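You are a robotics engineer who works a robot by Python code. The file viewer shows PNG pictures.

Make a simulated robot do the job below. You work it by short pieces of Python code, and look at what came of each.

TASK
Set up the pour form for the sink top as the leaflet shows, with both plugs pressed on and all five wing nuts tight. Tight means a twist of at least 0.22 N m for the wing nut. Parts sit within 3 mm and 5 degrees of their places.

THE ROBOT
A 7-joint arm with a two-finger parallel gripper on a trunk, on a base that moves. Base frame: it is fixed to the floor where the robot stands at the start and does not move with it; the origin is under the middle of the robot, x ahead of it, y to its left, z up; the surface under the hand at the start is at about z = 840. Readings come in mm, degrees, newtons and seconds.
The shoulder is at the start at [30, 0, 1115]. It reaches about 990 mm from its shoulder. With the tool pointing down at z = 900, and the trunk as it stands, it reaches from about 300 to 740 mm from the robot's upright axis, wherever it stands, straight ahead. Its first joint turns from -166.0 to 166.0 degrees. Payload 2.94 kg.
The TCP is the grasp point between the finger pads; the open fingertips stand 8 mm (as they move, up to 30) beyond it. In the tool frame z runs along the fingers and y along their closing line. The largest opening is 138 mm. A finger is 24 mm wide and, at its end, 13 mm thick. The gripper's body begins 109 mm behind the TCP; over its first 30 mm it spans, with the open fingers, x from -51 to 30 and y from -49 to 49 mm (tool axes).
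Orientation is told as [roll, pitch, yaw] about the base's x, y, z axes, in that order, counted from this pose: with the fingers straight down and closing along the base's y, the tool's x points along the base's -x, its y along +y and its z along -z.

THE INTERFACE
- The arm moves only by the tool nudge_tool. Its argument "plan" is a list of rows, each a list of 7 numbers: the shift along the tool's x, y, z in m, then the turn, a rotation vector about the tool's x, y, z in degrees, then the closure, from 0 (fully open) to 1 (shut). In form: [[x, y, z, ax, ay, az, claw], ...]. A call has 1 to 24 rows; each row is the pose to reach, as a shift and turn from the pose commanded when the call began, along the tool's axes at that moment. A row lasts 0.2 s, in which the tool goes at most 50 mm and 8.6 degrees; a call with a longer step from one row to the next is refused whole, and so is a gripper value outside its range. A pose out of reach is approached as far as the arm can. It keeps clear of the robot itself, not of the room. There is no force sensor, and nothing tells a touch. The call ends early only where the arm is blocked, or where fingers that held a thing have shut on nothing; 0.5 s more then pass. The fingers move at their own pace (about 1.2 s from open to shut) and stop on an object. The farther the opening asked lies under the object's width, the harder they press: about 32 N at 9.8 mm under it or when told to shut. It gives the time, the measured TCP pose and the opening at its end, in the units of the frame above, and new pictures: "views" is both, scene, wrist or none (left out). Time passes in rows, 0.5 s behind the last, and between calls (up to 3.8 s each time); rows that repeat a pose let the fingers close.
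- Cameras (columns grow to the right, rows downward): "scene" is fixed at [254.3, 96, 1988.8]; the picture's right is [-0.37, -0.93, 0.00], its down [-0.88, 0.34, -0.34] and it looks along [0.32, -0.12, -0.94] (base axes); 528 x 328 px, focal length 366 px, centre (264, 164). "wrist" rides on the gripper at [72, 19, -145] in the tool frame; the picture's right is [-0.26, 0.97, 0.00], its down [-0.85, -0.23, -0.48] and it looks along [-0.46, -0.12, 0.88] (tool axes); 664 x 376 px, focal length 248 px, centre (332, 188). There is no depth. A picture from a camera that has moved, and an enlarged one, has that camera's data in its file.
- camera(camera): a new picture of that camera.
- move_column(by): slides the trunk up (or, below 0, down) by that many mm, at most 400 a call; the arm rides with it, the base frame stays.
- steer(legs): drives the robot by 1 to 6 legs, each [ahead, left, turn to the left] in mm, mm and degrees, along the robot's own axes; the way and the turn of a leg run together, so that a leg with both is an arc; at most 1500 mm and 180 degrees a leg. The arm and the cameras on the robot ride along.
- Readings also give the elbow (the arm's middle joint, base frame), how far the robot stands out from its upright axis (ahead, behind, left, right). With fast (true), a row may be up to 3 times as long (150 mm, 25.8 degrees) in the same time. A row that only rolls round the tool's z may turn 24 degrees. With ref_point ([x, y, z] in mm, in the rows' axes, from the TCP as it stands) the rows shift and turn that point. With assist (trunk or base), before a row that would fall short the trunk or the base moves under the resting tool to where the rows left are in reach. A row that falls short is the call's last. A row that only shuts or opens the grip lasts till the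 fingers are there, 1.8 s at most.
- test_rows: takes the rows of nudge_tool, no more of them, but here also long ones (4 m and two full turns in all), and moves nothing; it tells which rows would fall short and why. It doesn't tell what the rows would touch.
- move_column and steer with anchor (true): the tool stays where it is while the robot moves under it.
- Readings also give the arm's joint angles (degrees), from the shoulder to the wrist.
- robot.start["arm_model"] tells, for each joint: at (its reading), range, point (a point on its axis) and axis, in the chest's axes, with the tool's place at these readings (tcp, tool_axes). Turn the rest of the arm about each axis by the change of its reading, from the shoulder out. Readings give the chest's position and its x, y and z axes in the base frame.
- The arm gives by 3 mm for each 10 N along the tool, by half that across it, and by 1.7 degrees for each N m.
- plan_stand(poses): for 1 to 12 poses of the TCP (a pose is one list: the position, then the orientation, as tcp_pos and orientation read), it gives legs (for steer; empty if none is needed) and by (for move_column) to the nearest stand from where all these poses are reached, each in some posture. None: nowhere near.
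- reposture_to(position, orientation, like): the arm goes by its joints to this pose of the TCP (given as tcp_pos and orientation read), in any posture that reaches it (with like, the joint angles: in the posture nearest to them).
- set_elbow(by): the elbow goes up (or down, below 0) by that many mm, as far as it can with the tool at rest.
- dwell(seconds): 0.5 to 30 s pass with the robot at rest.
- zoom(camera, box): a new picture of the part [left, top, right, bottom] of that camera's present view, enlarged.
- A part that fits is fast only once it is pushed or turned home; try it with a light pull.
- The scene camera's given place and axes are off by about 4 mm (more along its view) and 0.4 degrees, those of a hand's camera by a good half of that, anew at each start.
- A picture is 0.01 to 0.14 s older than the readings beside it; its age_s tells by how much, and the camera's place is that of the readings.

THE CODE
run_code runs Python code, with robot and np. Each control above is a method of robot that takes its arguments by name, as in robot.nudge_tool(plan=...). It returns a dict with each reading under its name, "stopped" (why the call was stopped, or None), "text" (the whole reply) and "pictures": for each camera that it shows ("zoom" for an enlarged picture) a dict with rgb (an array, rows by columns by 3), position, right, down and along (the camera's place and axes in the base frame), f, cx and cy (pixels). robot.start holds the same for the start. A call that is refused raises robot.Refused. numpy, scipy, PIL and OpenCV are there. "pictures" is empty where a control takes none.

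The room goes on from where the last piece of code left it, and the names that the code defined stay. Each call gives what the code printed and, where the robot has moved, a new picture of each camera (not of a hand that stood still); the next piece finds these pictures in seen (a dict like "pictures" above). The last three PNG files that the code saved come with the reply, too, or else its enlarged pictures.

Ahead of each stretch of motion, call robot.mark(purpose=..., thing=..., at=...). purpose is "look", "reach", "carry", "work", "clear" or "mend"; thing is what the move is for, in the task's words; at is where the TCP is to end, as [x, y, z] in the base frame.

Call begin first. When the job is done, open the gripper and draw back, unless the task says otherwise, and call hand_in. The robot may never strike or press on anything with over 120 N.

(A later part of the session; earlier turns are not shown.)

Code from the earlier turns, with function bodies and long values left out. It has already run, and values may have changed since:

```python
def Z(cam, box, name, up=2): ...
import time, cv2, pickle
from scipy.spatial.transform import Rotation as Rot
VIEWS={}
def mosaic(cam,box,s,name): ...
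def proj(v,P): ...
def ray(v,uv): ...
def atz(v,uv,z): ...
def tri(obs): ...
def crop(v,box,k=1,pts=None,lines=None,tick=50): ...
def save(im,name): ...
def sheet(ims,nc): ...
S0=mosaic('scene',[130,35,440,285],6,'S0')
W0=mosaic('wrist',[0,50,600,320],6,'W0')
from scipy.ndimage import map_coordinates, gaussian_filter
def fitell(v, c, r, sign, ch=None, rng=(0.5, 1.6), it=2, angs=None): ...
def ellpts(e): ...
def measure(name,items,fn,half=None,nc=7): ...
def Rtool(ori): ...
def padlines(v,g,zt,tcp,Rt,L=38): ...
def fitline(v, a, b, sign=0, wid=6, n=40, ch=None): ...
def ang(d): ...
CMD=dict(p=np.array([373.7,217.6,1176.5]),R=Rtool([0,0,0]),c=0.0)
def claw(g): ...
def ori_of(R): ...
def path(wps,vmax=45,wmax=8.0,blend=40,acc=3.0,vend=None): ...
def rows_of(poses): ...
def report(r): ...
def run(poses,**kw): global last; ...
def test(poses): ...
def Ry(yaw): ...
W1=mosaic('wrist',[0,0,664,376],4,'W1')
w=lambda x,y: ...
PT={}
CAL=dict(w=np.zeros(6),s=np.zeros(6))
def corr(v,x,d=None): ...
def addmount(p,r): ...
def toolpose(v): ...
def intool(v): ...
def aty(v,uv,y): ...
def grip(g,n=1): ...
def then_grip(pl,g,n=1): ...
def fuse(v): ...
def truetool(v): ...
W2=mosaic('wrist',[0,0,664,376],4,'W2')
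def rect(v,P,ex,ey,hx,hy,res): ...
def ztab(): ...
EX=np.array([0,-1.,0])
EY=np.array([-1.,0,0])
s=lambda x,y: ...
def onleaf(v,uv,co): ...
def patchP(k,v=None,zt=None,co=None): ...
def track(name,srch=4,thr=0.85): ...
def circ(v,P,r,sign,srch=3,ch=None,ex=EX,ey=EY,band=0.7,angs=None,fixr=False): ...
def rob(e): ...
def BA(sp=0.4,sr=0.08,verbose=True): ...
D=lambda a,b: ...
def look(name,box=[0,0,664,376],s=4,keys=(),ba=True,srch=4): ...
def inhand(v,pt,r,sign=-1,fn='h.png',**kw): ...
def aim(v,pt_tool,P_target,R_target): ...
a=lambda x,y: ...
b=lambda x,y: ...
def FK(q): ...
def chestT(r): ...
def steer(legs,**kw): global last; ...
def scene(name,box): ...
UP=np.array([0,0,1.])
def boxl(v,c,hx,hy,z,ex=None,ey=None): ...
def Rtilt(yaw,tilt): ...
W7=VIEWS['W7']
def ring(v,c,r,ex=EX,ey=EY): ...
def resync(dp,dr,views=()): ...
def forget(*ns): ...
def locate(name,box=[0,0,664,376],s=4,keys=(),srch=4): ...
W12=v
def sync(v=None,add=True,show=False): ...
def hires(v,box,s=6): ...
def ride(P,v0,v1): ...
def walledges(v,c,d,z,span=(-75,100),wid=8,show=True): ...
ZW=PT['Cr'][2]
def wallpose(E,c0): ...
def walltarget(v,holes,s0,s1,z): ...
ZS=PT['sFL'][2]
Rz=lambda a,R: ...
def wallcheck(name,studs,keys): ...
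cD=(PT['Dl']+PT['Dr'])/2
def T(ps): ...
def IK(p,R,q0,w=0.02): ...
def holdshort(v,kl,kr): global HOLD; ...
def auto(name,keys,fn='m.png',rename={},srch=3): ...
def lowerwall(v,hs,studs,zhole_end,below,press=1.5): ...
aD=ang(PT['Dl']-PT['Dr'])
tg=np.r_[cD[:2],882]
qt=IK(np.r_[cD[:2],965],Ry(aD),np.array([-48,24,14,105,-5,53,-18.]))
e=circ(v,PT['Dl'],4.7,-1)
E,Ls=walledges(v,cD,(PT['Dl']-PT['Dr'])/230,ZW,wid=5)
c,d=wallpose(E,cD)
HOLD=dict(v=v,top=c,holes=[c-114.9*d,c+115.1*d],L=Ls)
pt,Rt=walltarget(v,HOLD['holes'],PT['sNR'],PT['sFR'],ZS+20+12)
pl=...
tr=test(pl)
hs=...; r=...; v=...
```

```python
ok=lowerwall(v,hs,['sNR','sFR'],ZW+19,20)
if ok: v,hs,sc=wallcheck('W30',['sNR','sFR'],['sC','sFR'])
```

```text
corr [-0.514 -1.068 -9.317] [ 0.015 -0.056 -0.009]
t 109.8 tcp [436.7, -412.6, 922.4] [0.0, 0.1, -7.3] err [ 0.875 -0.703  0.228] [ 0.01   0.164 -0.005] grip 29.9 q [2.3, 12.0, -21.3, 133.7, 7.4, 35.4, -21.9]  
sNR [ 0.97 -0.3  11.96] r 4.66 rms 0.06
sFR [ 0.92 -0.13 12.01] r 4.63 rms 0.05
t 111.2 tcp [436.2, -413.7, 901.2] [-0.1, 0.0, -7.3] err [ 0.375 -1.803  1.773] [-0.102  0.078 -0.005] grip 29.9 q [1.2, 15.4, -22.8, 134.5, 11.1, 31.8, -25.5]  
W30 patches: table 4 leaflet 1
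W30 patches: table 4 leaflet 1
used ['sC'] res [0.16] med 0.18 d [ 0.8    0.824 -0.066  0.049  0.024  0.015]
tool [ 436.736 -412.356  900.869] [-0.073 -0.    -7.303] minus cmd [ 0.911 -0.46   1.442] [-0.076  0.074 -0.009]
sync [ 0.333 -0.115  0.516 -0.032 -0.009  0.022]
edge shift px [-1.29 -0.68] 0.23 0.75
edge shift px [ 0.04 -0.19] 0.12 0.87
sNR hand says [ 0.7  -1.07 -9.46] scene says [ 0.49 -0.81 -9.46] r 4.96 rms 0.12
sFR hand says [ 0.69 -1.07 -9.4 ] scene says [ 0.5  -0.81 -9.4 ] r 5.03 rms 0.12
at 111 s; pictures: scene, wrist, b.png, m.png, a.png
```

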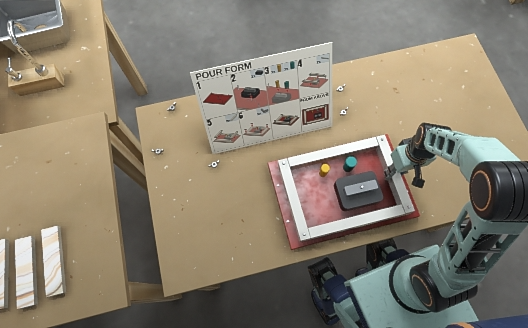

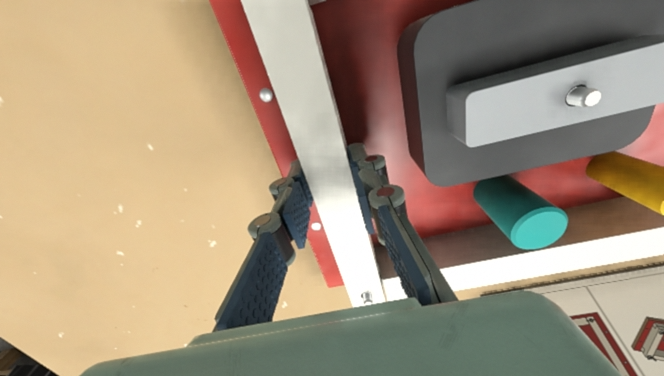

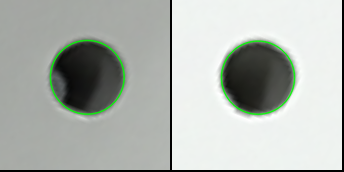

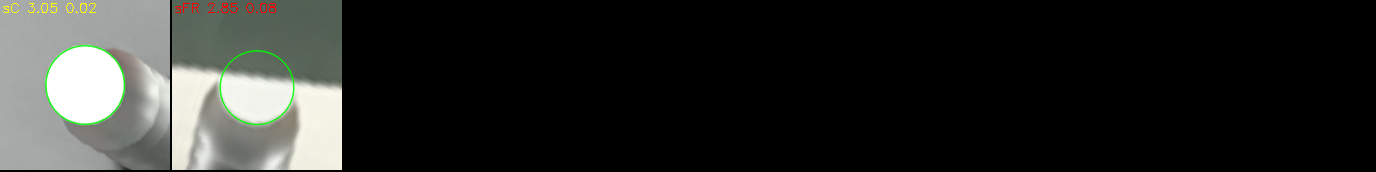

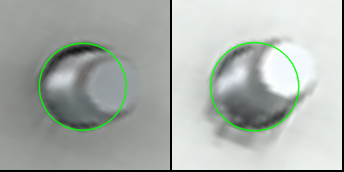

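```python
S5=scene('S5',[300,70,470,200]);p,R=truetool(v)
def tb(vv,p,R,z,x0=-51,x1=30,y=49): return proj(vv,p+np.array([[x0,y,z],[x1,y,z],[x1,-y,z],[x0,-y,z],[x0,y,z]])@R.T)
p0,R0=truetool(W0)
save(sheet([crop(S5,[2280,700,2760,1180],1.5,lines=[tb(S5,p,R,-109),tb(S5,p,R,-139)]),crop(S0,[780,1250,1460,1730],1.1,lines=[tb(S0,p0,R0,-109),tb(S0,p0,R0,-139)])],2),'a.png')
ZT=CAL['zt']
def wingl(vv,c,a,up=UP,prof=[(6.5,11),(11,19),(14,22),(17,22.5),(19.5,19),(19,14),(8,2)],d=None):
    d=np.array([np.cos(np.radians(a)),np.sin(np.radians(a)),0]) if d is None else d;n=np.cross(up,d);b=c-11*up
    return [proj(vv,[b+sg*r_*d+h_*up+t*n for r_,h_ in prof]) for sg in (1,-1) for t in (1.6,-1.6)]
a_=lambda x,y:(1510+(x-662)/3.3,110+y/3.3)
print(atz(W1,a_(942,276),ZT+11)-PT['n1'],atz(W1,a_(1012,452),ZT+11)-PT['n1'])
ims=[]
for k,vv in [('n1',W2),('n2',W7),('n3',W12),('n4',VIEWS['W17']),('n5',VIEWS['W17']),('n1',S0),('n2',S0),('n3',S0),('n4',S0),('n5',S0)]:
    ims.append(rect(vv,PT[k],EX,EY,140,140,0.18))
save(sheet(ims,5),'b.png')
L0=padlines(intool(W0),138,8,np.zeros(3),np.eye(3));L1=padlines(intool(W1),60.8,27,np.zeros(3),np.eye(3))
save(sheet([crop(W0,[1280,1080,1520,1340],1.6,lines=L0),crop(W0,[2520,780,2760,1040],1.6,lines=L0),crop(W1,[1080,630,1230,790],2.6,lines=L1),crop(W1,[1430,540,1580,700],2.6,lines=L1)],4),'c.png')
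```

```text
[-0.787  6.62  -0.021] [ 0.801 -6.718 -0.021]
at 111 s; pictures: a.png, b.png, c.png
```

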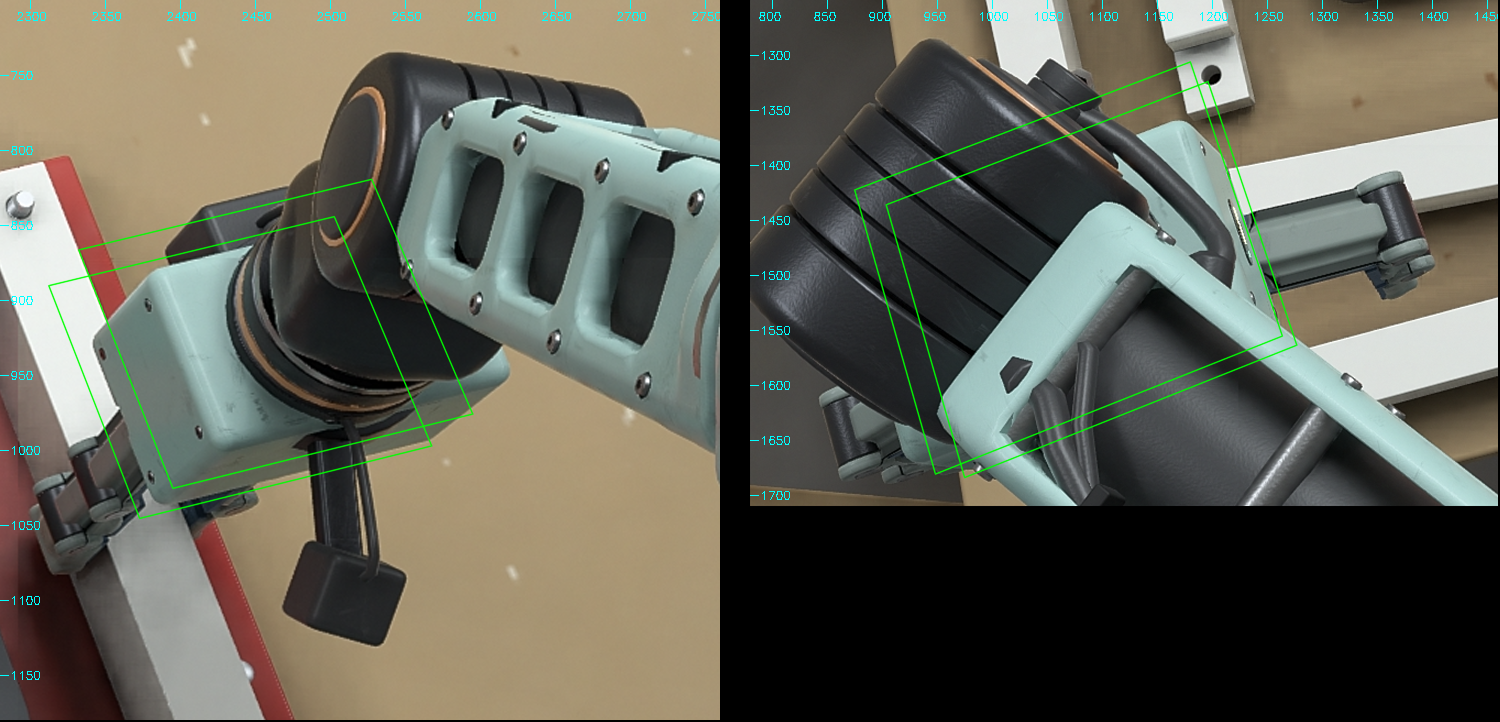

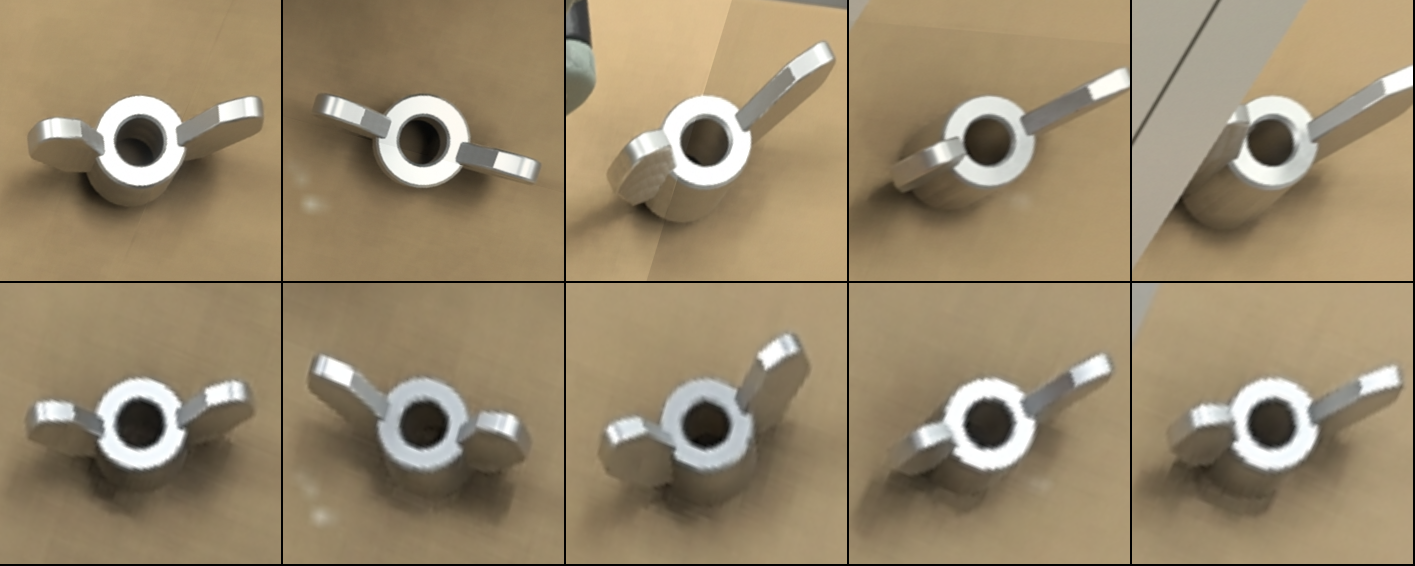

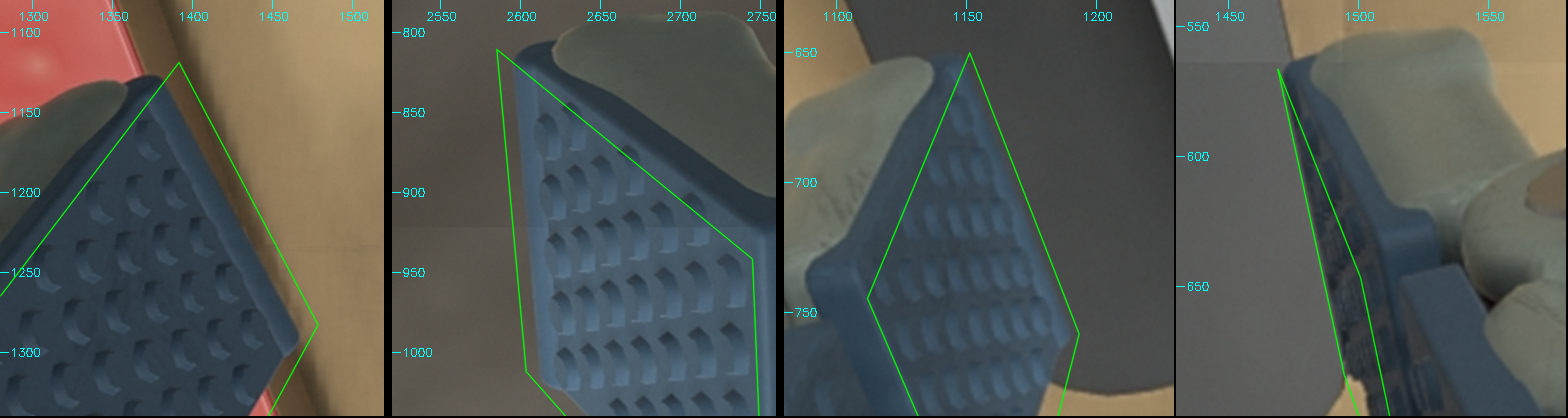

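```python
WA=dict(n1=-83.1,n2=-107.7,n3=-64.4,n4=-67.5,n5=-79.3)
robot.mark(purpose='clear',thing='second short wall',at=list(CMD['p']+[0,0,60]))
r=run(grip(46))
tg=np.r_[PT['n4'][:2],874.0]
robot.mark(purpose='reach',thing='first wing nut',at=list(tg))
pl=path([(CMD['p']+[0,0,58],None,None,34),(np.r_[tg[:2]+[-25,-2],955],Ry(WA['n4']+180-8),40),(tg+[0,0,38],Ry(WA['n4']+180),None,30),(tg,None,None,16)],acc=2.0,wmax=8.4)
tr=test(pl)
if 'every row' in tr['text']:
    r=run(then_grip(pl,0));v=locate('W31',keys=['n5']);sync(v)
    h=hires(v,[277,125,387,187]);save(crop(h,[1662,750,2322,1122],2),'a.png')
```

```text
t 111.7 tcp [435.9, -412.5, 899.2] [-0.1, 0.0, -7.3] err [-0.257 -0.489 -0.743] [-0.07   0.087 -0.027] grip 46.4 q [1.3, 15.6, -22.7, 134.5, 11.2, 31.6, -25.6]  
22 rows; every row is in reach
t 117.2 tcp [705.1, -376.9, 873.5] [0.2, -0.1, 112.6] err [-0.943 -2.46  -0.5  ] [0.016 0.223 0.1  ] grip 17.0 q [10.3, 47.3, 2.5, 80.7, -2.4, 52.1, -119.8]  
W31 patches: table 4 leaflet 1
W31 patches: table 4 leaflet 1
used ['n5'] res [0.1] med 0.46 d [ 0.189  0.409 -0.026  0.014 -0.041  0.018]
tool [ 705.522 -374.209  872.749] [  0.108  -0.058 112.657] minus cmd [-0.521  0.231 -1.251] [0.012 0.122 0.157]
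sync [-0.075  0.1   -0.323 -0.006  0.022  0.014]
at 117 s; pictures: scene, wrist, m.png, a.png
```

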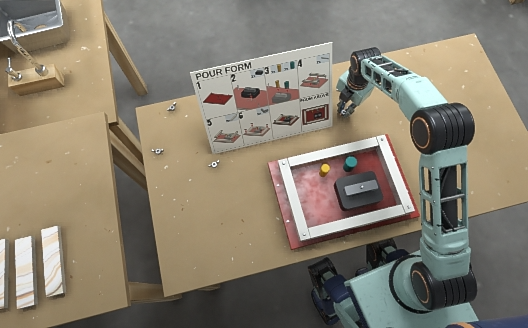

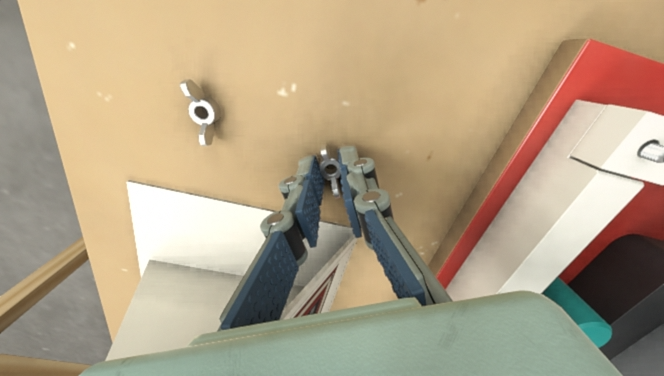

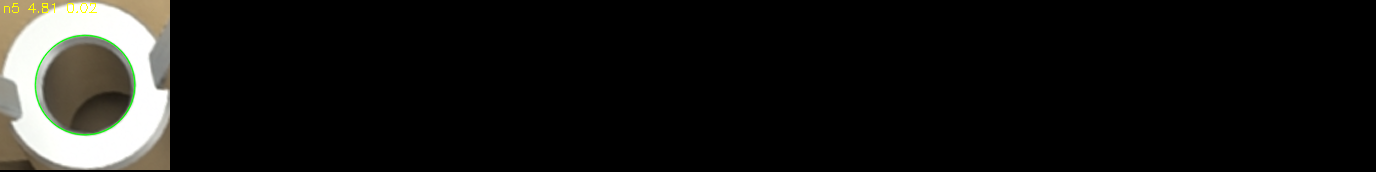

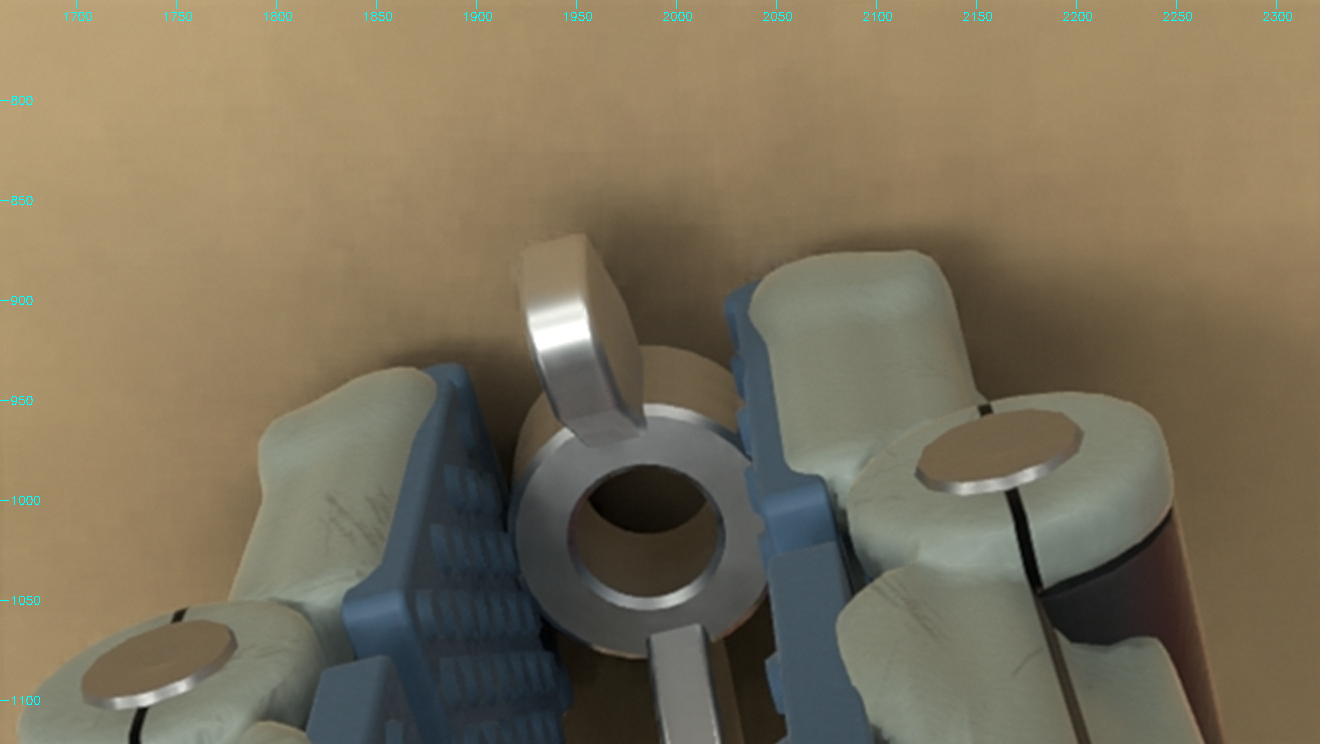

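```python
from scipy.optimize import minimize
def nutfit(h,c0,up,xd,srch=2.5,a0=0,arng=45,draw=True):
    """c0 guess of the hub's top centre; up its axis; xd the tool's x. returns centre, wing angle (deg, ccw from above, from xd)"""
    xd=xd-(xd@up)*up;xd/=np.linalg.norm(xd);yd=np.cross(up,xd)
    u0=proj(h,c0).astype(int);Rr=int(45*h['s']);l,t=u0-Rr
    sub=np.log(h['rgb'][t:t+2*Rr,l:l+2*Rr].astype(np.float32)+25)
    G=[np.gradient(gaussian_filter(sub[...,i],1.0)) for i in range(3)]
    def score(P,Tn):
        u=proj(h,P);tt=proj(h,P+0.05*Tn)-u;n=np.stack([-tt[...,1],tt[...,0]],-1);n/=np.linalg.norm(n,axis=-1,keepdims=True)
        co=[u[...,1]-t-.5,u[...,0]-l-.5];s_=0
        for gy,gx in G: s_=s_+(map_coordinates(gx,co,order=1)*n[...,0]+map_coordinates(gy,co,order=1)*n[...,1])**2
        return (s_**0.25).mean(-1)
    cam=h['pos']-c0;ac=np.arctan2(cam@yd,cam@xd);Q=[];Tn=[]
    for r_,z_,rg in [(4.78,0,(-180,180)),(4.2,-0.6,(-180,180)),(8.0,0,(-150,-40)),(8.0,0,(10,55)),(8.0,0,(115,145))]:
        a=ac+np.radians(np.arange(rg[0],rg[1],6 if r_<6 else 4));Q.append(r_*(np.cos(a)[:,None]*xd+np.sin(a)[:,None]*yd)+z_*up);Tn.append(-np.sin(a)[:,None]*xd+np.cos(a)[:,None]*yd)
    Ql=Q;Q=np.vstack(Q);Tn=np.vstack(Tn)
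    o=np.arange(-srch,srch+.01,0.1);OX,OY=np.meshgrid(o,o);sc=score(c0+OX[...,None,None]*xd+OY[...,None,None]*yd+Q,Tn);j=np.unravel_index(sc.argmax(),sc.shape)
    x=minimize(lambda x:-score(c0+x[0]*xd+x[1]*yd+Q,Tn),[OX[j],OY[j]],method='Nelder-Mead',options=dict(initial_simplex=np.array([OX[j],OY[j]])+np.array([[0,0],[.05,0],[0,.05]]),xatol=.003)).x
    c=c0+x[0]*xd+x[1]*yd
    prof=np.array(WPROF,float);pr=np.vstack([np.linspace(prof[i],prof[i+1],10,endpoint=False) for i in range(len(prof)-1)]);tp=np.repeat(np.diff(prof,axis=0),10,0)
    def wing(a):
        d=np.cos(np.radians(a))*xd+np.sin(np.radians(a))*yd;n=np.cross(up,d)
        return [c+sg*pr[:,:1]*d+pr[:,1:]*up+t_*n for sg in (1,-1) for t_ in (WT,-WT)],[sg*tp[:,:1]*d+tp[:,1:]*up for sg in (1,-1) for t_ in (1,-1)]
    As=a0+np.arange(-arng,arng,0.2);ws=np.array([score(*map(np.vstack,wing(a))) for a in As]);a=As[gaussian_filter(ws,1.5).argmax()]
    hw=int(24*h['s']);im=crop(h,[u0[0]-hw,u0[1]-hw*1.25,u0[0]+hw,u0[1]+hw*1.25],7/h['s'],lines=([proj(h,c+q) for q in Ql]+[proj(h,q) for q in wing(a)[0]]) if draw else None,tick=0)
    return dict(P=c,a=a,q=sc.max()/np.median(sc),qa=ws.max()/np.median(ws),im=im)
WPROF=[(6.7,0),(10.5,8),(14.5,11),(17.5,10.5)];WT=1.6
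# wing profile from a side-on view of n2
d=np.array([np.cos(np.radians(WA['n1'])),np.sin(np.radians(WA['n1'])),0]);n=np.cross(UP,d);ims=[]
for vv in (VIEWS['W28'],VIEWS['W23'],W2):
    sg=np.sign((vv['pos']-PT['n1'])@n);I=rect(vv,PT['n1']+sg*1.6*n,d,-UP,230,150,0.1).copy()
    for s_ in (1,-1): cv2.polylines(I,[np.array([[230+s_*10*a,150-10*b] for a,b in WPROF],np.int32)],False,(0,255,0),1)
    ims.append(I)
save(sheet(ims,3),'b.png')
p,R=truetool(v);nf=nutfit(h,PT['n4'],UP,R[:,0]);print(nf['P']-PT['n4'],(nf['P']-p)@R,nf['a'],nf['q'],nf['qa'])
save(sheet([nf['im'],crop(v,[2150,380,2656,800],1)],2),'a.png')
```

```text
[-0.383 -0.111  0.   ] [ 0.39  -0.034 20.551] -0.3999999999993662 2.531370493022709 2.1994607729582065
at 117 s; pictures: b.png, a.png
```

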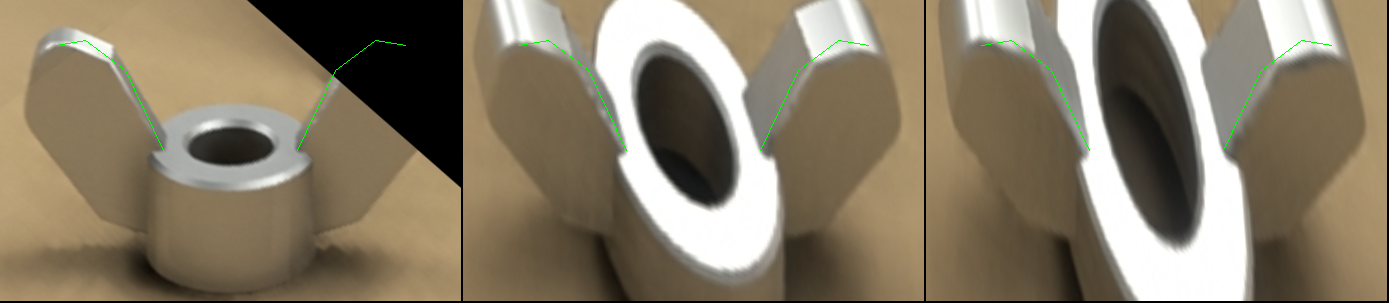

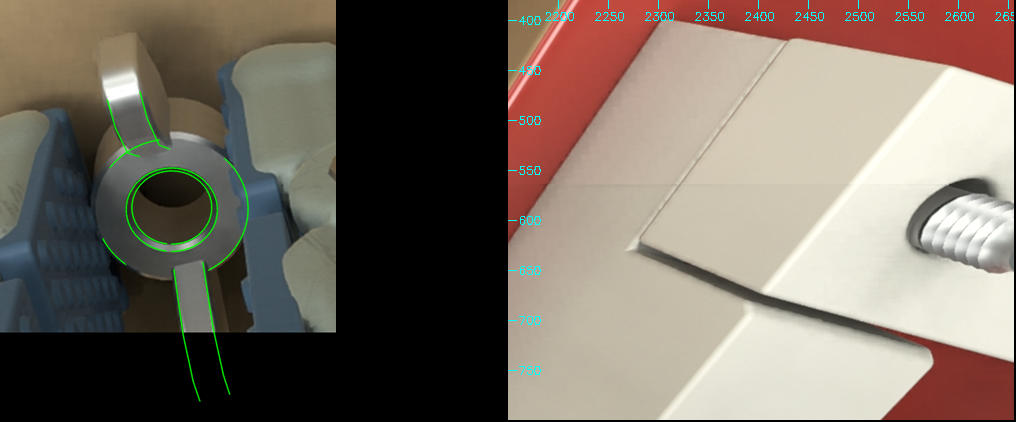

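```python
WPROF=[(6.9,0),(11.8,8),(14.8,9.8),(18,9.3)]
NB=[277,138,387,200]
NUT=dict(t=(nf['P']-p)@R,up=R.T@UP,a=nf['a'])
def nutlook(name,stud,keys=(),box=[0,0,664,376],fn='a.png',srch=2.0):
    v=locate(name,keys=keys,box=box);h=hires(v,NB);p,R=truetool(v)
    nf=nutfit(h,p+R@NUT['t'],R@NUT['up'],R[:,0],srch=srch);v['h']=h
    print('nut in hand',(nf['P']-p)@R,'wing %.1f'%nf['a'],'q %.1f %.1f'%(nf['q'],nf['qa']),'| bottom - stud top',(nf['P']-11*R@NUT['up']-PT[stud]).round(2))
    save(sheet([nf['im'],crop(h,[1800,830,2170,1200],1.13,lines=[ring(h,PT[stud],3.04)],tick=0),crop(h,[1800,830,2170,1200],1.13,tick=0)],3),fn)
    return v,nf
Rt=Ry(140);tg=PT['sFR']+[0,0,5+11]-Rt@NUT['t'];print(tg)
robot.mark(purpose='carry',thing='first wing nut',at=list(tg-[0,0,8]))
pl=path([(CMD['p']+[0,0,50],None,None,30),([650,-395,965],Ry(122),None),(np.r_[tg[:2],965],Rt,None),(tg,None,None,12)],acc=2.0)
tr=test(pl)
if 'every row' in tr['text']:
    r=run(pl);v,nf=nutlook('W32','sFR',['sC','sFL','sNL']);sync(v)
```

```text
[ 550.386 -425.882  945.747]
10 rows; every row is in reach
t 119.5 tcp [549.0, -427.2, 945.4] [0.1, 0.1, 140.0] err [-1.386 -1.318 -0.347] [-0.141 -0.012 -0.   ] grip 17.0 q [26.1, 22.3, 9.3, 111.8, -5.0, 46.3, -154.0]  
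W32 patches: table 11 leaflet 10
W32 patches: table 12 leaflet 12
used ['sFL'] res [0.18] med 0.18 d [-0.219  0.693  0.252  0.063  0.021  0.   ]
tool [ 548.897 -425.272  945.057] [  0.06   -0.036 140.009] minus cmd [-1.489  0.611 -0.69 ] [-0.022  0.066  0.009]
nut in hand [ 0.482 -0.007 20.551] wing 1.0 q 2.3 2.1 | bottom - stud top [-1.45  0.53  4.31]
sync [-0.256  0.095 -0.139  0.001  0.017 -0.005]
at 120 s; pictures: scene, wrist, m.png, a.png
```

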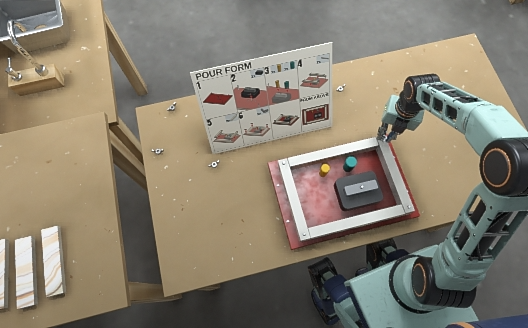

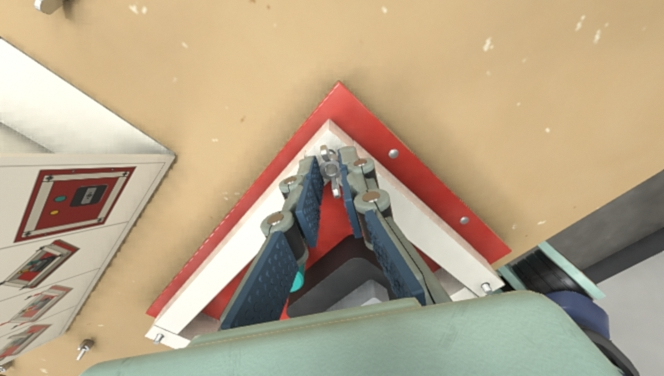

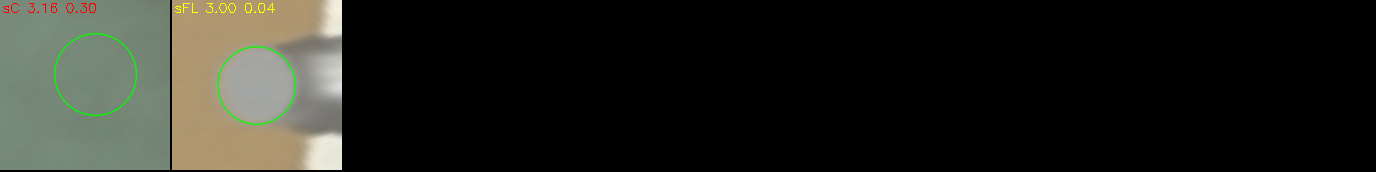

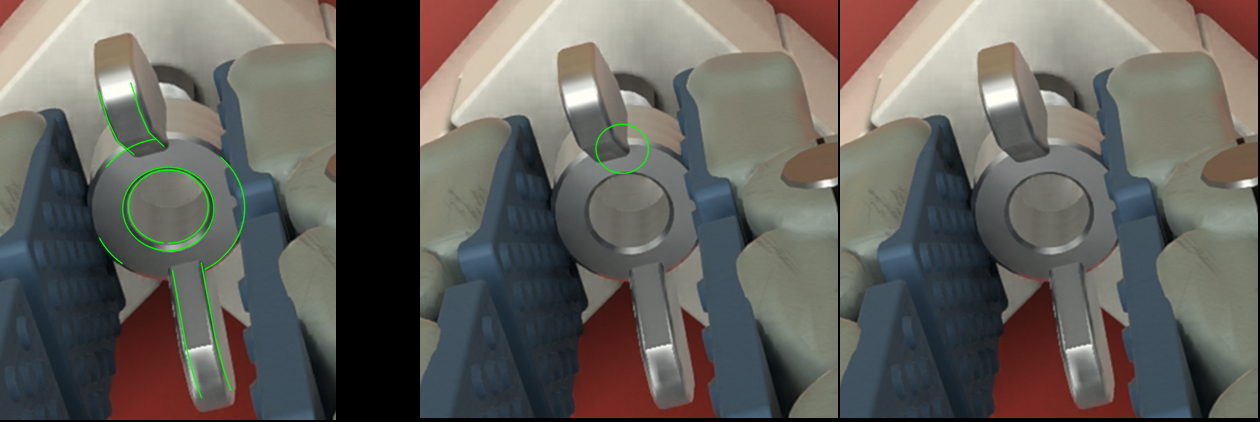

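```python
NUT['t']=(nf['P']-truetool(v)[0])@truetool(v)[1]
pc=CMD['p']+[1.35,-0.5,-2.0]
r=run(path([(pc,None,None,1.5),(pc+[0,0,-6.3],None,None,2.2)],acc=1))
v,nf=nutlook('W33','sFR',['sFL'])
```

```text
t 120.9 tcp [550.3, -427.9, 938.6] [0.1, 0.0, 139.9] err [-1.18  -1.613  1.292] [-0.077  0.047 -0.095] grip 17.0 q [26.0, 23.4, 9.2, 111.5, -5.2, 45.6, -153.8]  
W33 patches: table 9 leaflet 10
W33 patches: table 9 leaflet 10
used ['sFL'] res [0.07] med 0.17 d [ 0.353  0.795  0.07   0.041  0.033 -0.01 ]
tool [ 550.472 -425.929  938.156] [  0.066  -0.1   139.951] minus cmd [-1.007  0.358  0.848] [ 0.013  0.101 -0.044]
nut in hand [ 0.481  0.017 20.551] wing -0.2 q 2.2 2.1 | bottom - stud top [ 0.08 -0.13 -2.59]
at 121 s; pictures: scene, wrist, m.png, a.png
```

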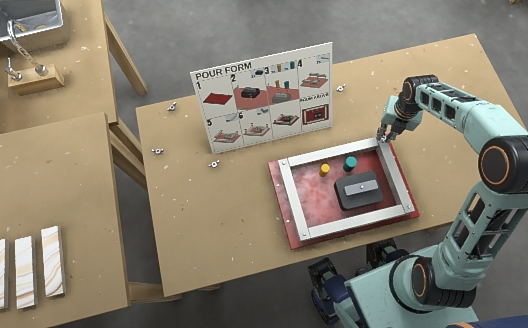

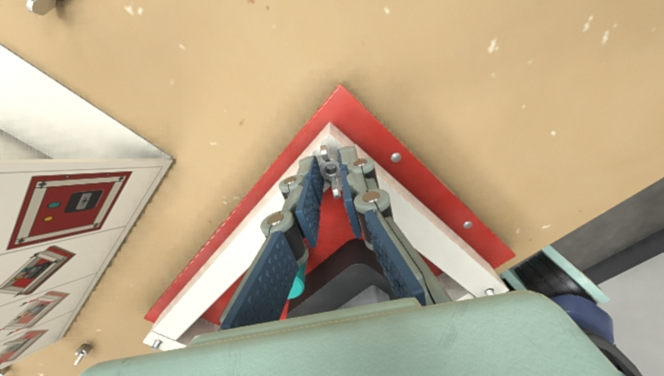

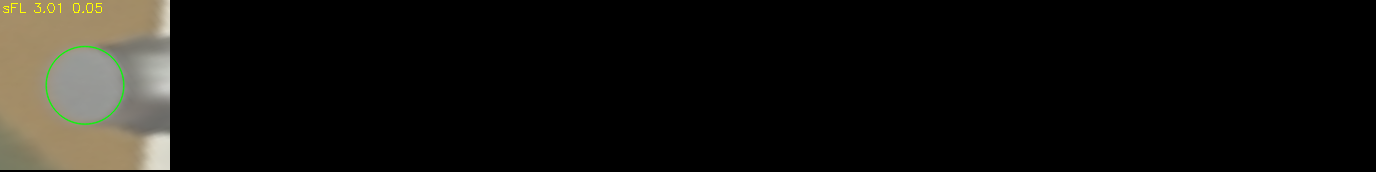

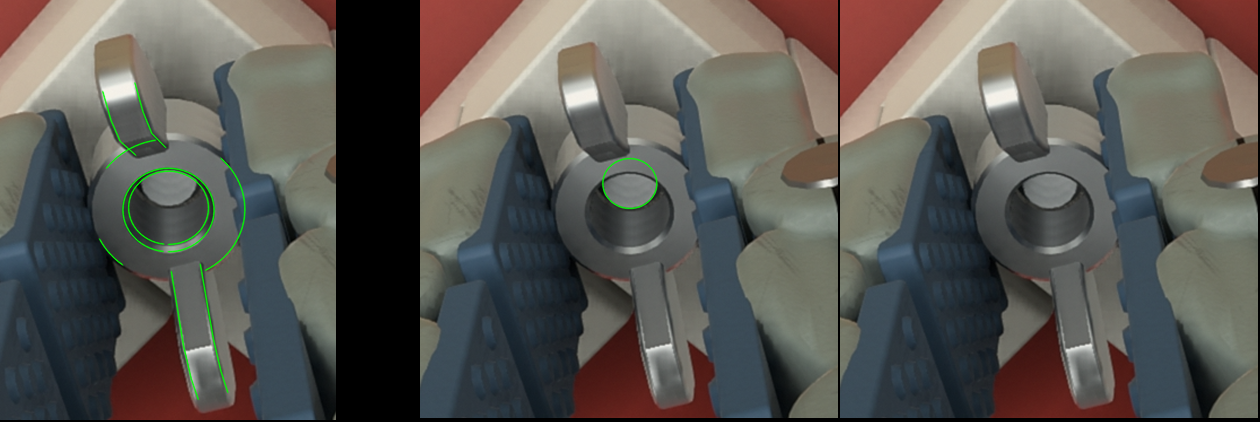

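```python
def turnposes(deg,dz,c=None,start=None,pt=None,step=23.5):
    """turn clockwise (seen from above) by deg about the tool's z through the nut's axis, sinking dz"""
    p0,R0,c0=start or (CMD['p'],CMD['R'],CMD['c']);pt=NUT['t'] if pt is None else pt;A=p0+R0@pt
    if abs(deg)>3*step:
        n=int(np.ceil(abs(deg)/step+0.8));w_=np.ones(n);w_[[0,-1]]=0.6
    else: w_=np.ones(int(np.ceil(abs(deg)/step)))
    out=[]
    for f in np.cumsum(w_)/w_.sum():
        R=R0@Rot.from_euler('z',deg*f,degrees=True).as_matrix();out.append((A-R@pt-UP*dz*f,R,c0 if c is None else c))
    return out
robot.mark(purpose='work',thing='first wing nut',at=list(CMD['p']-[0,0,6]))
r=run(turnposes(310,1.1));print([l for l in r['text'].split('\n') if 'allow' in l])
v,nf=nutlook('W34','sFR',['sFL','sC','sNR'])
```

```text
t 124.2 tcp [551.2, -427.2, 936.6] [-0.2, 0.2, -170.0] err [-0.18  -0.518  0.392] [ 0.231 -0.18   0.005] grip 17.0 q [-27.7, 37.5, -59.9, 111.7, 40.6, 55.0, 117.7]  
["joints allow a turn about the tool's z of: [70.0, -360.0]"]
W34 patches: table 8 leaflet 0
W34 patches: table 8 leaflet 0
used [] res [] med 0.1 d [-0.26   0.249  0.26   0.032  0.065 -0.006]
tool [ 550.257 -426.332  936.982] [  -0.332    0.128 -169.996] minus cmd [-1.123  0.351  0.774] [ 0.349 -0.086  0.009]
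nut in hand [ 0.531 -0.062 20.551] wing -1.4 q 2.1 2.2 | bottom - stud top [ 0.11  0.14 -3.76]
at 124 s; pictures: scene, wrist, m.png, a.png
```

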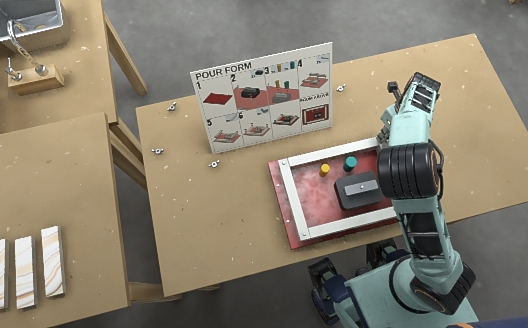

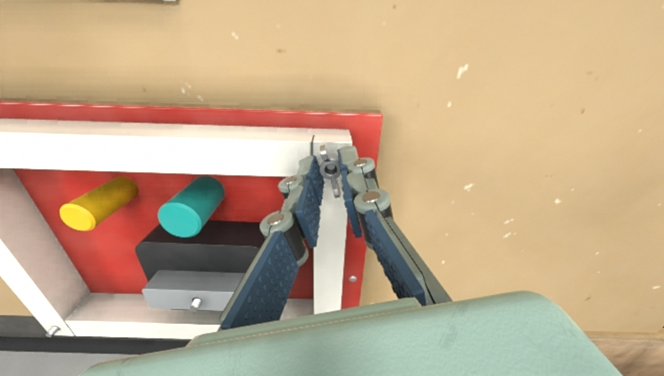

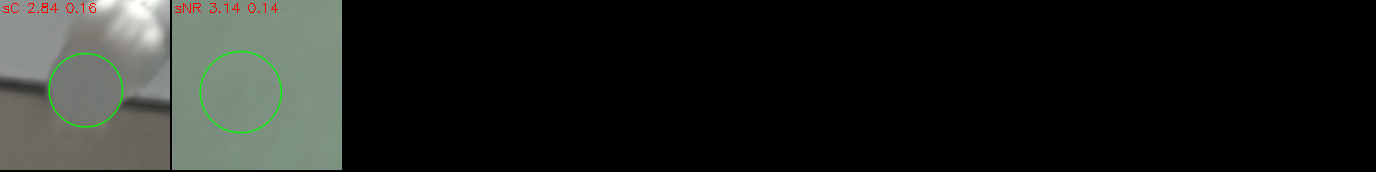

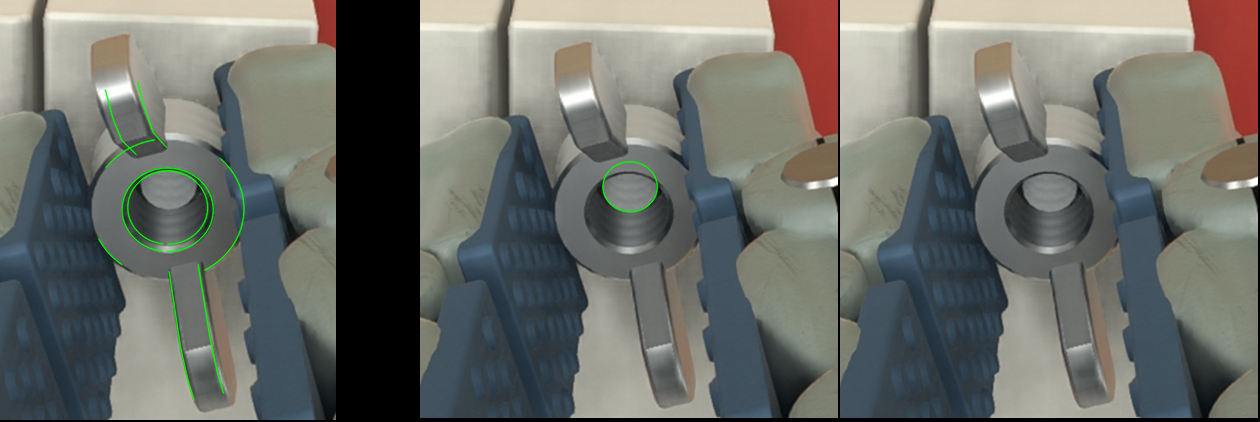

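```python
def regrip(pl,ztop,xy,back=360,opening=54):
    st=pl[-1] if pl else (CMD['p'],CMD['R'],CMD['c'])
    pl=pl+[(st[0],st[1],claw(opening))]
    ret=turnposes(-back,0,start=pl[-1],pt=np.zeros(3));tgt=np.r_[xy,ztop+21.9];n=len(ret)
    ret=[(st[0]+(tgt-st[0])*min(1,(i+1)/3),R,c) for i,(p,R,c) in enumerate(ret)]
    return pl+ret+[(ret[-1][0],ret[-1][1],1.0)]
XY=PT['sFR'][:2]+[1.0,-0.4]
ztop=nf['P'][2]-0.1
r=run(regrip(turnposes(28,0.1),ztop,XY));print([l for l in r['text'].split('\n') if 'allow' in l])
TURNED=338
def nutheight(name,stud,zguess,keys=(),box=[0,0,664,376],a0=0):
    """nut is on the stud: find its height from where its top circle shows"""
    v=locate(name,keys=keys,box=box);h=hires(v,NB);p,R=truetool(v);v['h']=h
    nf=nutfit(h,np.r_[PT[stud][:2],zguess],UP,R[:,0],srch=1.5,a0=a0)
    cam=v['pos']-PT[stud];ac=np.degrees(np.arctan2(cam@EY,cam@EX))
    try:
        st=circ(h,PT[stud],3.04,1,srch=0.6,band=0.4,angs=ac+180+np.linspace(-85,85,50),fixr=True);S=st['P'] if st['rms']<0.08 else PT[stud]
    except Exception: st=dict(rms=9);S=PT[stud]
    d=ray(h,proj(h,nf['P']));out=[]
    for Q in (PT[stud],S):
        t=((Q-v['pos'])[:2]@d[:2])/(d[:2]@d[:2]);out.append(v['pos']+t*d)
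    nf['P']=out[1]+(PT[stud]-S)*0
    print('nut top above stud top: by pose %.2f, by stud %.2f (rms %.2f)'%(out[0][2]-PT[stud][2],out[1][2]-PT[stud][2],st['rms']),'side',np.cross(d[:2]/np.linalg.norm(d[:2]),(out[1]-S)[:2]).round(2),'in hand',(nf['P']-p)@R,'wing %.1f'%nf['a'],'world wing %.1f'%((ang(R[:,0])+nf['a'])%180),'q %.1f %.1f'%(nf['q'],nf['qa']))
    save(sheet([nf['im'],crop(h,[1800,830,2170,1200],1.13,lines=[ring(h,S,3.04)],tick=0)],2),'a.png')
    return v,nf
v,nf=nutheight('W35','sFR',ztop,['sFL'])
```

```text
t 129.8 tcp [551.7, -428.1, 937.1] [-0.1, -0.2, 162.0] err [-0.007 -1.594 -1.133] [0.156 0.142 0.005] grip 16.9 q [31.8, 24.0, 16.1, 111.4, -8.9, 45.9, -172.8]  
["joints allow a turn about the tool's z of: [360.0, -40.0]"]
W35 patches: table 11 leaflet 2
W35 patches: table 11 leaflet 2
used ['sFL'] res [0.07] med 0.2 d [ 0.138  0.751 -0.346  0.02  -0.007 -0.008]
tool [ 551.211 -426.372  937.322] [ -0.137  -0.222 161.973] minus cmd [-0.495  0.134 -0.911] [ 0.198  0.151 -0.022]
nut top above stud top: by pose 6.90, by stud 6.97 (rms 0.02) side 0.04 in hand [-0.453 -0.019 21.158] wing 5.0 world wing 167.0 q 1.9 2.2
at 130 s; pictures: scene, wrist, m.png, a.png
```

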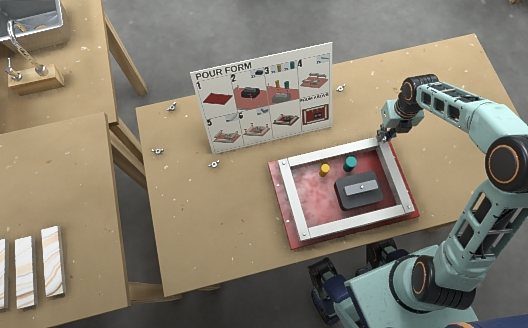

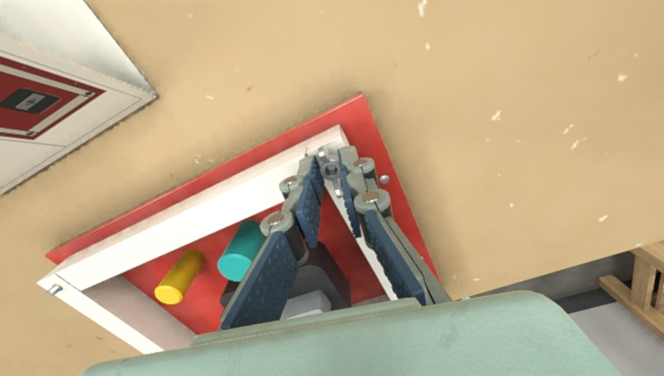

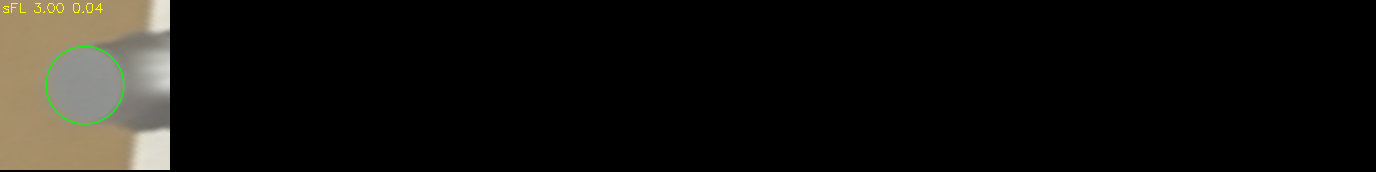

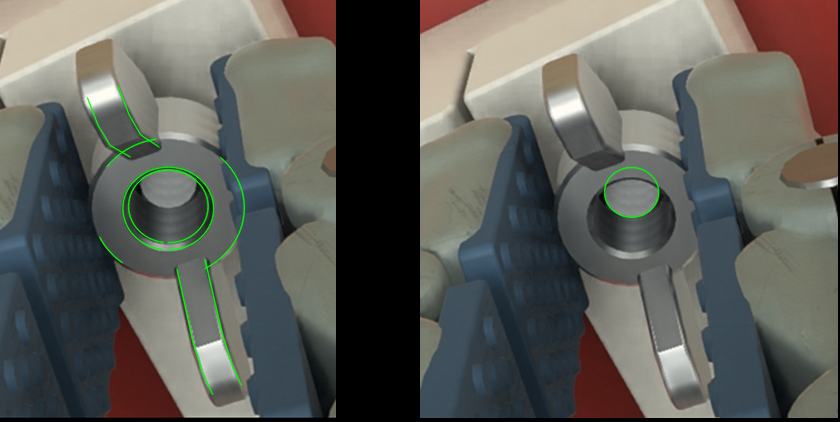

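```python
def cycle(stud,deg=360,pitch=1.3,keys=(),back=None,box=[0,0,664,376]):
    global v,nf,TURNED
    p,R=truetool(v);NUT['t']=(nf['P']-p)@R
    run(turnposes(deg,pitch*deg/360));TURNED+=deg
    ztop=nf['P'][2]-pitch*deg/360
    run(regrip([],ztop,XY,back=360 if back is None else back))
    v,nf=nutheight('Wn',stud,ztop,keys,box=box);print('turned',TURNED)
XY=PT['sFR'][:2]+[0.7,-0.3]
cycle('sFR',keys=['sFL'])
```

```text
t 133.8 tcp [550.1, -426.8, 936.0] [-0.3, -0.1, 161.3] err [-1.607 -0.294 -0.933] [ 0.316 -0.017 -0.696] grip 15.5 q [-28.3, 37.8, -60.6, 111.8, 40.9, 55.2, 146.0]  
t 139.1 tcp [552.2, -427.4, 935.5] [-0.3, 0.0, 162.1] err [ 0.793 -0.994 -1.266] [ 0.285 -0.11   0.105] grip 16.0 q [35.5, 24.6, 20.4, 111.6, -11.3, 45.9, -171.0]  
Wn patches: table 9 leaflet 2
Wn patches: table 9 leaflet 2
used ['sFL'] res [0.06] med 0.13 d [-0.316  0.841 -0.025 -0.011  0.083  0.066]
tool [ 550.702 -426.276  935.836] [ -0.291  -0.191 162.136] minus cmd [-0.705  0.13  -0.93 ] [0.336 0.075 0.14 ]
nut top above stud top: by pose 5.75, by stud 5.83 (rms 0.02) side -0.01 in hand [ 0.065 -0.072 20.812] wing 23.0 world wing 5.1 q 1.8 2.1
turned 698
at 139 s; pictures: scene, wrist, m.png, a.png
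```

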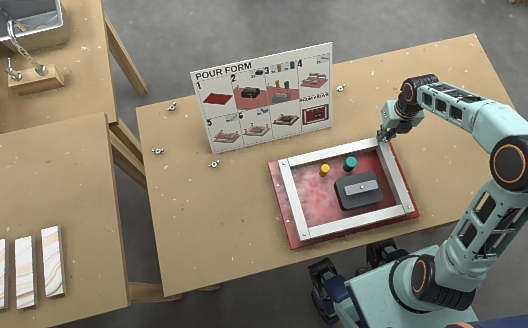

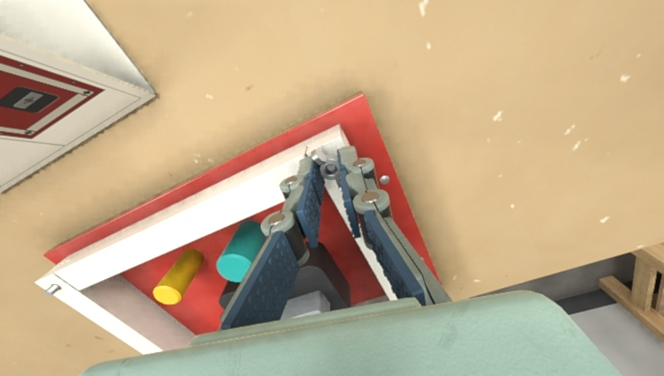

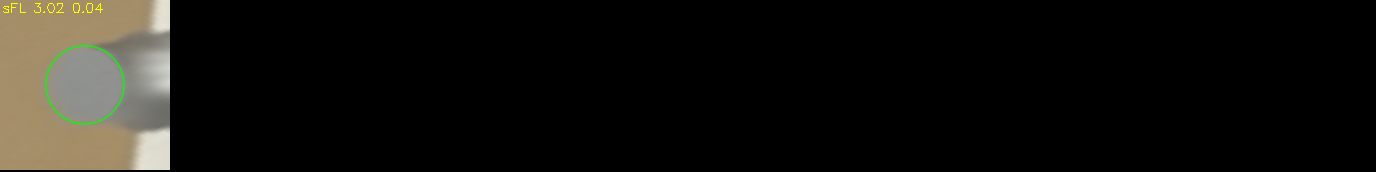

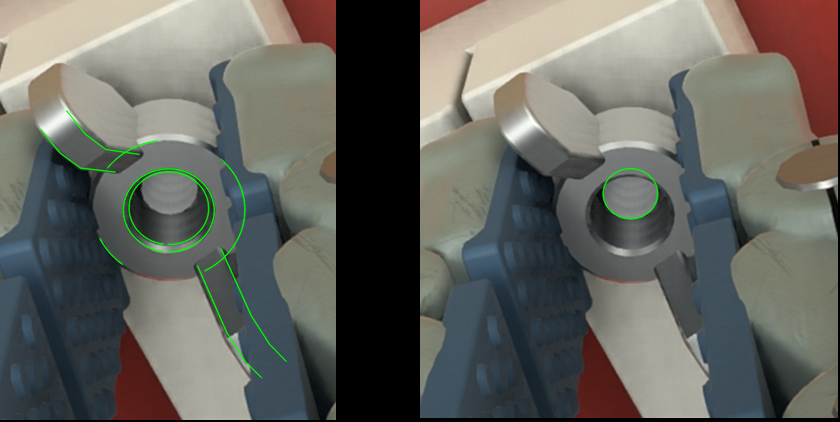

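```python
def cycle(stud,deg=360,pitch=1.25,keys=(),back=None,box=[0,0,664,376]):
    global v,nf,TURNED
    p,R=truetool(v);NUT['t']=(nf['P']-p)@R
    r=run(turnposes(deg,pitch*deg/360));TURNED+=deg
    lag=Rot.from_matrix(Rtool(r['orientation'])@CMD['R'].T).as_rotvec(degrees=True)[2]
    if lag>0.8 or r['grip_width']>17.3: raise RuntimeError('resistance')
    ztop=nf['P'][2]-pitch*deg/360
    run(regrip([],ztop+0.4,XY,back=360 if back is None else back))
    v,nf=nutheight('Wn',stud,ztop,keys,box=box,a0=10);print('turned',TURNED)
cycle('sFR',keys=['sFL'])
if nf['P'][2]-ZS>4: cycle('sFR',keys=['sFL'])
```

```text
t 143.0 tcp [552.0, -427.4, 935.6] [-0.3, 0.1, 161.7] err [ 0.593 -0.994  0.084] [ 0.253 -0.206 -0.295] grip 15.6 q [-26.5, 36.9, -58.1, 111.8, 39.5, 54.0, 146.8]  
t 148.3 tcp [551.5, -426.5, 935.4] [0.2, -0.3, 162.2] err [ 0.093 -0.094 -0.675] [-0.099  0.329  0.205] grip 15.6 q [36.4, 24.9, 22.0, 111.5, -12.8, 46.2, -169.6]  
Wn patches: table 8 leaflet 1
Wn patches: table 8 leaflet 1
used ['sFL'] res [0.03] med 0.05 d [ 0.309 -0.327 -0.251  0.052 -0.012  0.026]
tool [ 550.94  -426.137  935.721] [  0.16   -0.294 162.208] minus cmd [-0.466  0.27  -0.354] [-0.063  0.311  0.213]
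nut top above stud top: by pose 4.64, by stud 4.62 (rms 0.02) side 0.01 in hand [-0.122 -0.046 21.904] wing 23.6 world wing 5.8 q 1.8 2.0
turned 1058
t 152.1 tcp [551.9, -427.8, 934.1] [-0.2, 0.0, 162.0] err [ 0.493 -1.394 -0.725] [ 0.19  -0.079  0.005] grip 15.6 q [-25.6, 35.5, -56.3, 111.8, 37.5, 53.0, 148.2]  
t 157.4 tcp [552.3, -427.5, 934.9] [0.1, -0.2, 161.8] err [ 0.893 -1.094  0.032] [-0.033  0.204 -0.195] grip 15.6 q [37.9, 25.4, 23.7, 111.4, -13.9, 46.1, -168.3]  
Wn patches: table 9 leaflet 1
Wn patches: table 9 leaflet 1
used ['sFL'] res [0.12] med 0.18 d [-0.218  0.47  -0.278  0.01   0.001  0.035]
tool [ 551.556 -426.358  933.924] [  0.091  -0.257 161.807] minus cmd [ 0.149  0.049 -0.944] [-0.007  0.255 -0.188]
nut top above stud top: by pose 3.44, by stud 3.48 (rms 0.02) side 0.04 in hand [-0.772 -0.005 21.25 ] wing 23.8 world wing 5.6 q 1.8 2.1
turned 1418
at 157 s; pictures: scene, wrist, m.png, a.png
```

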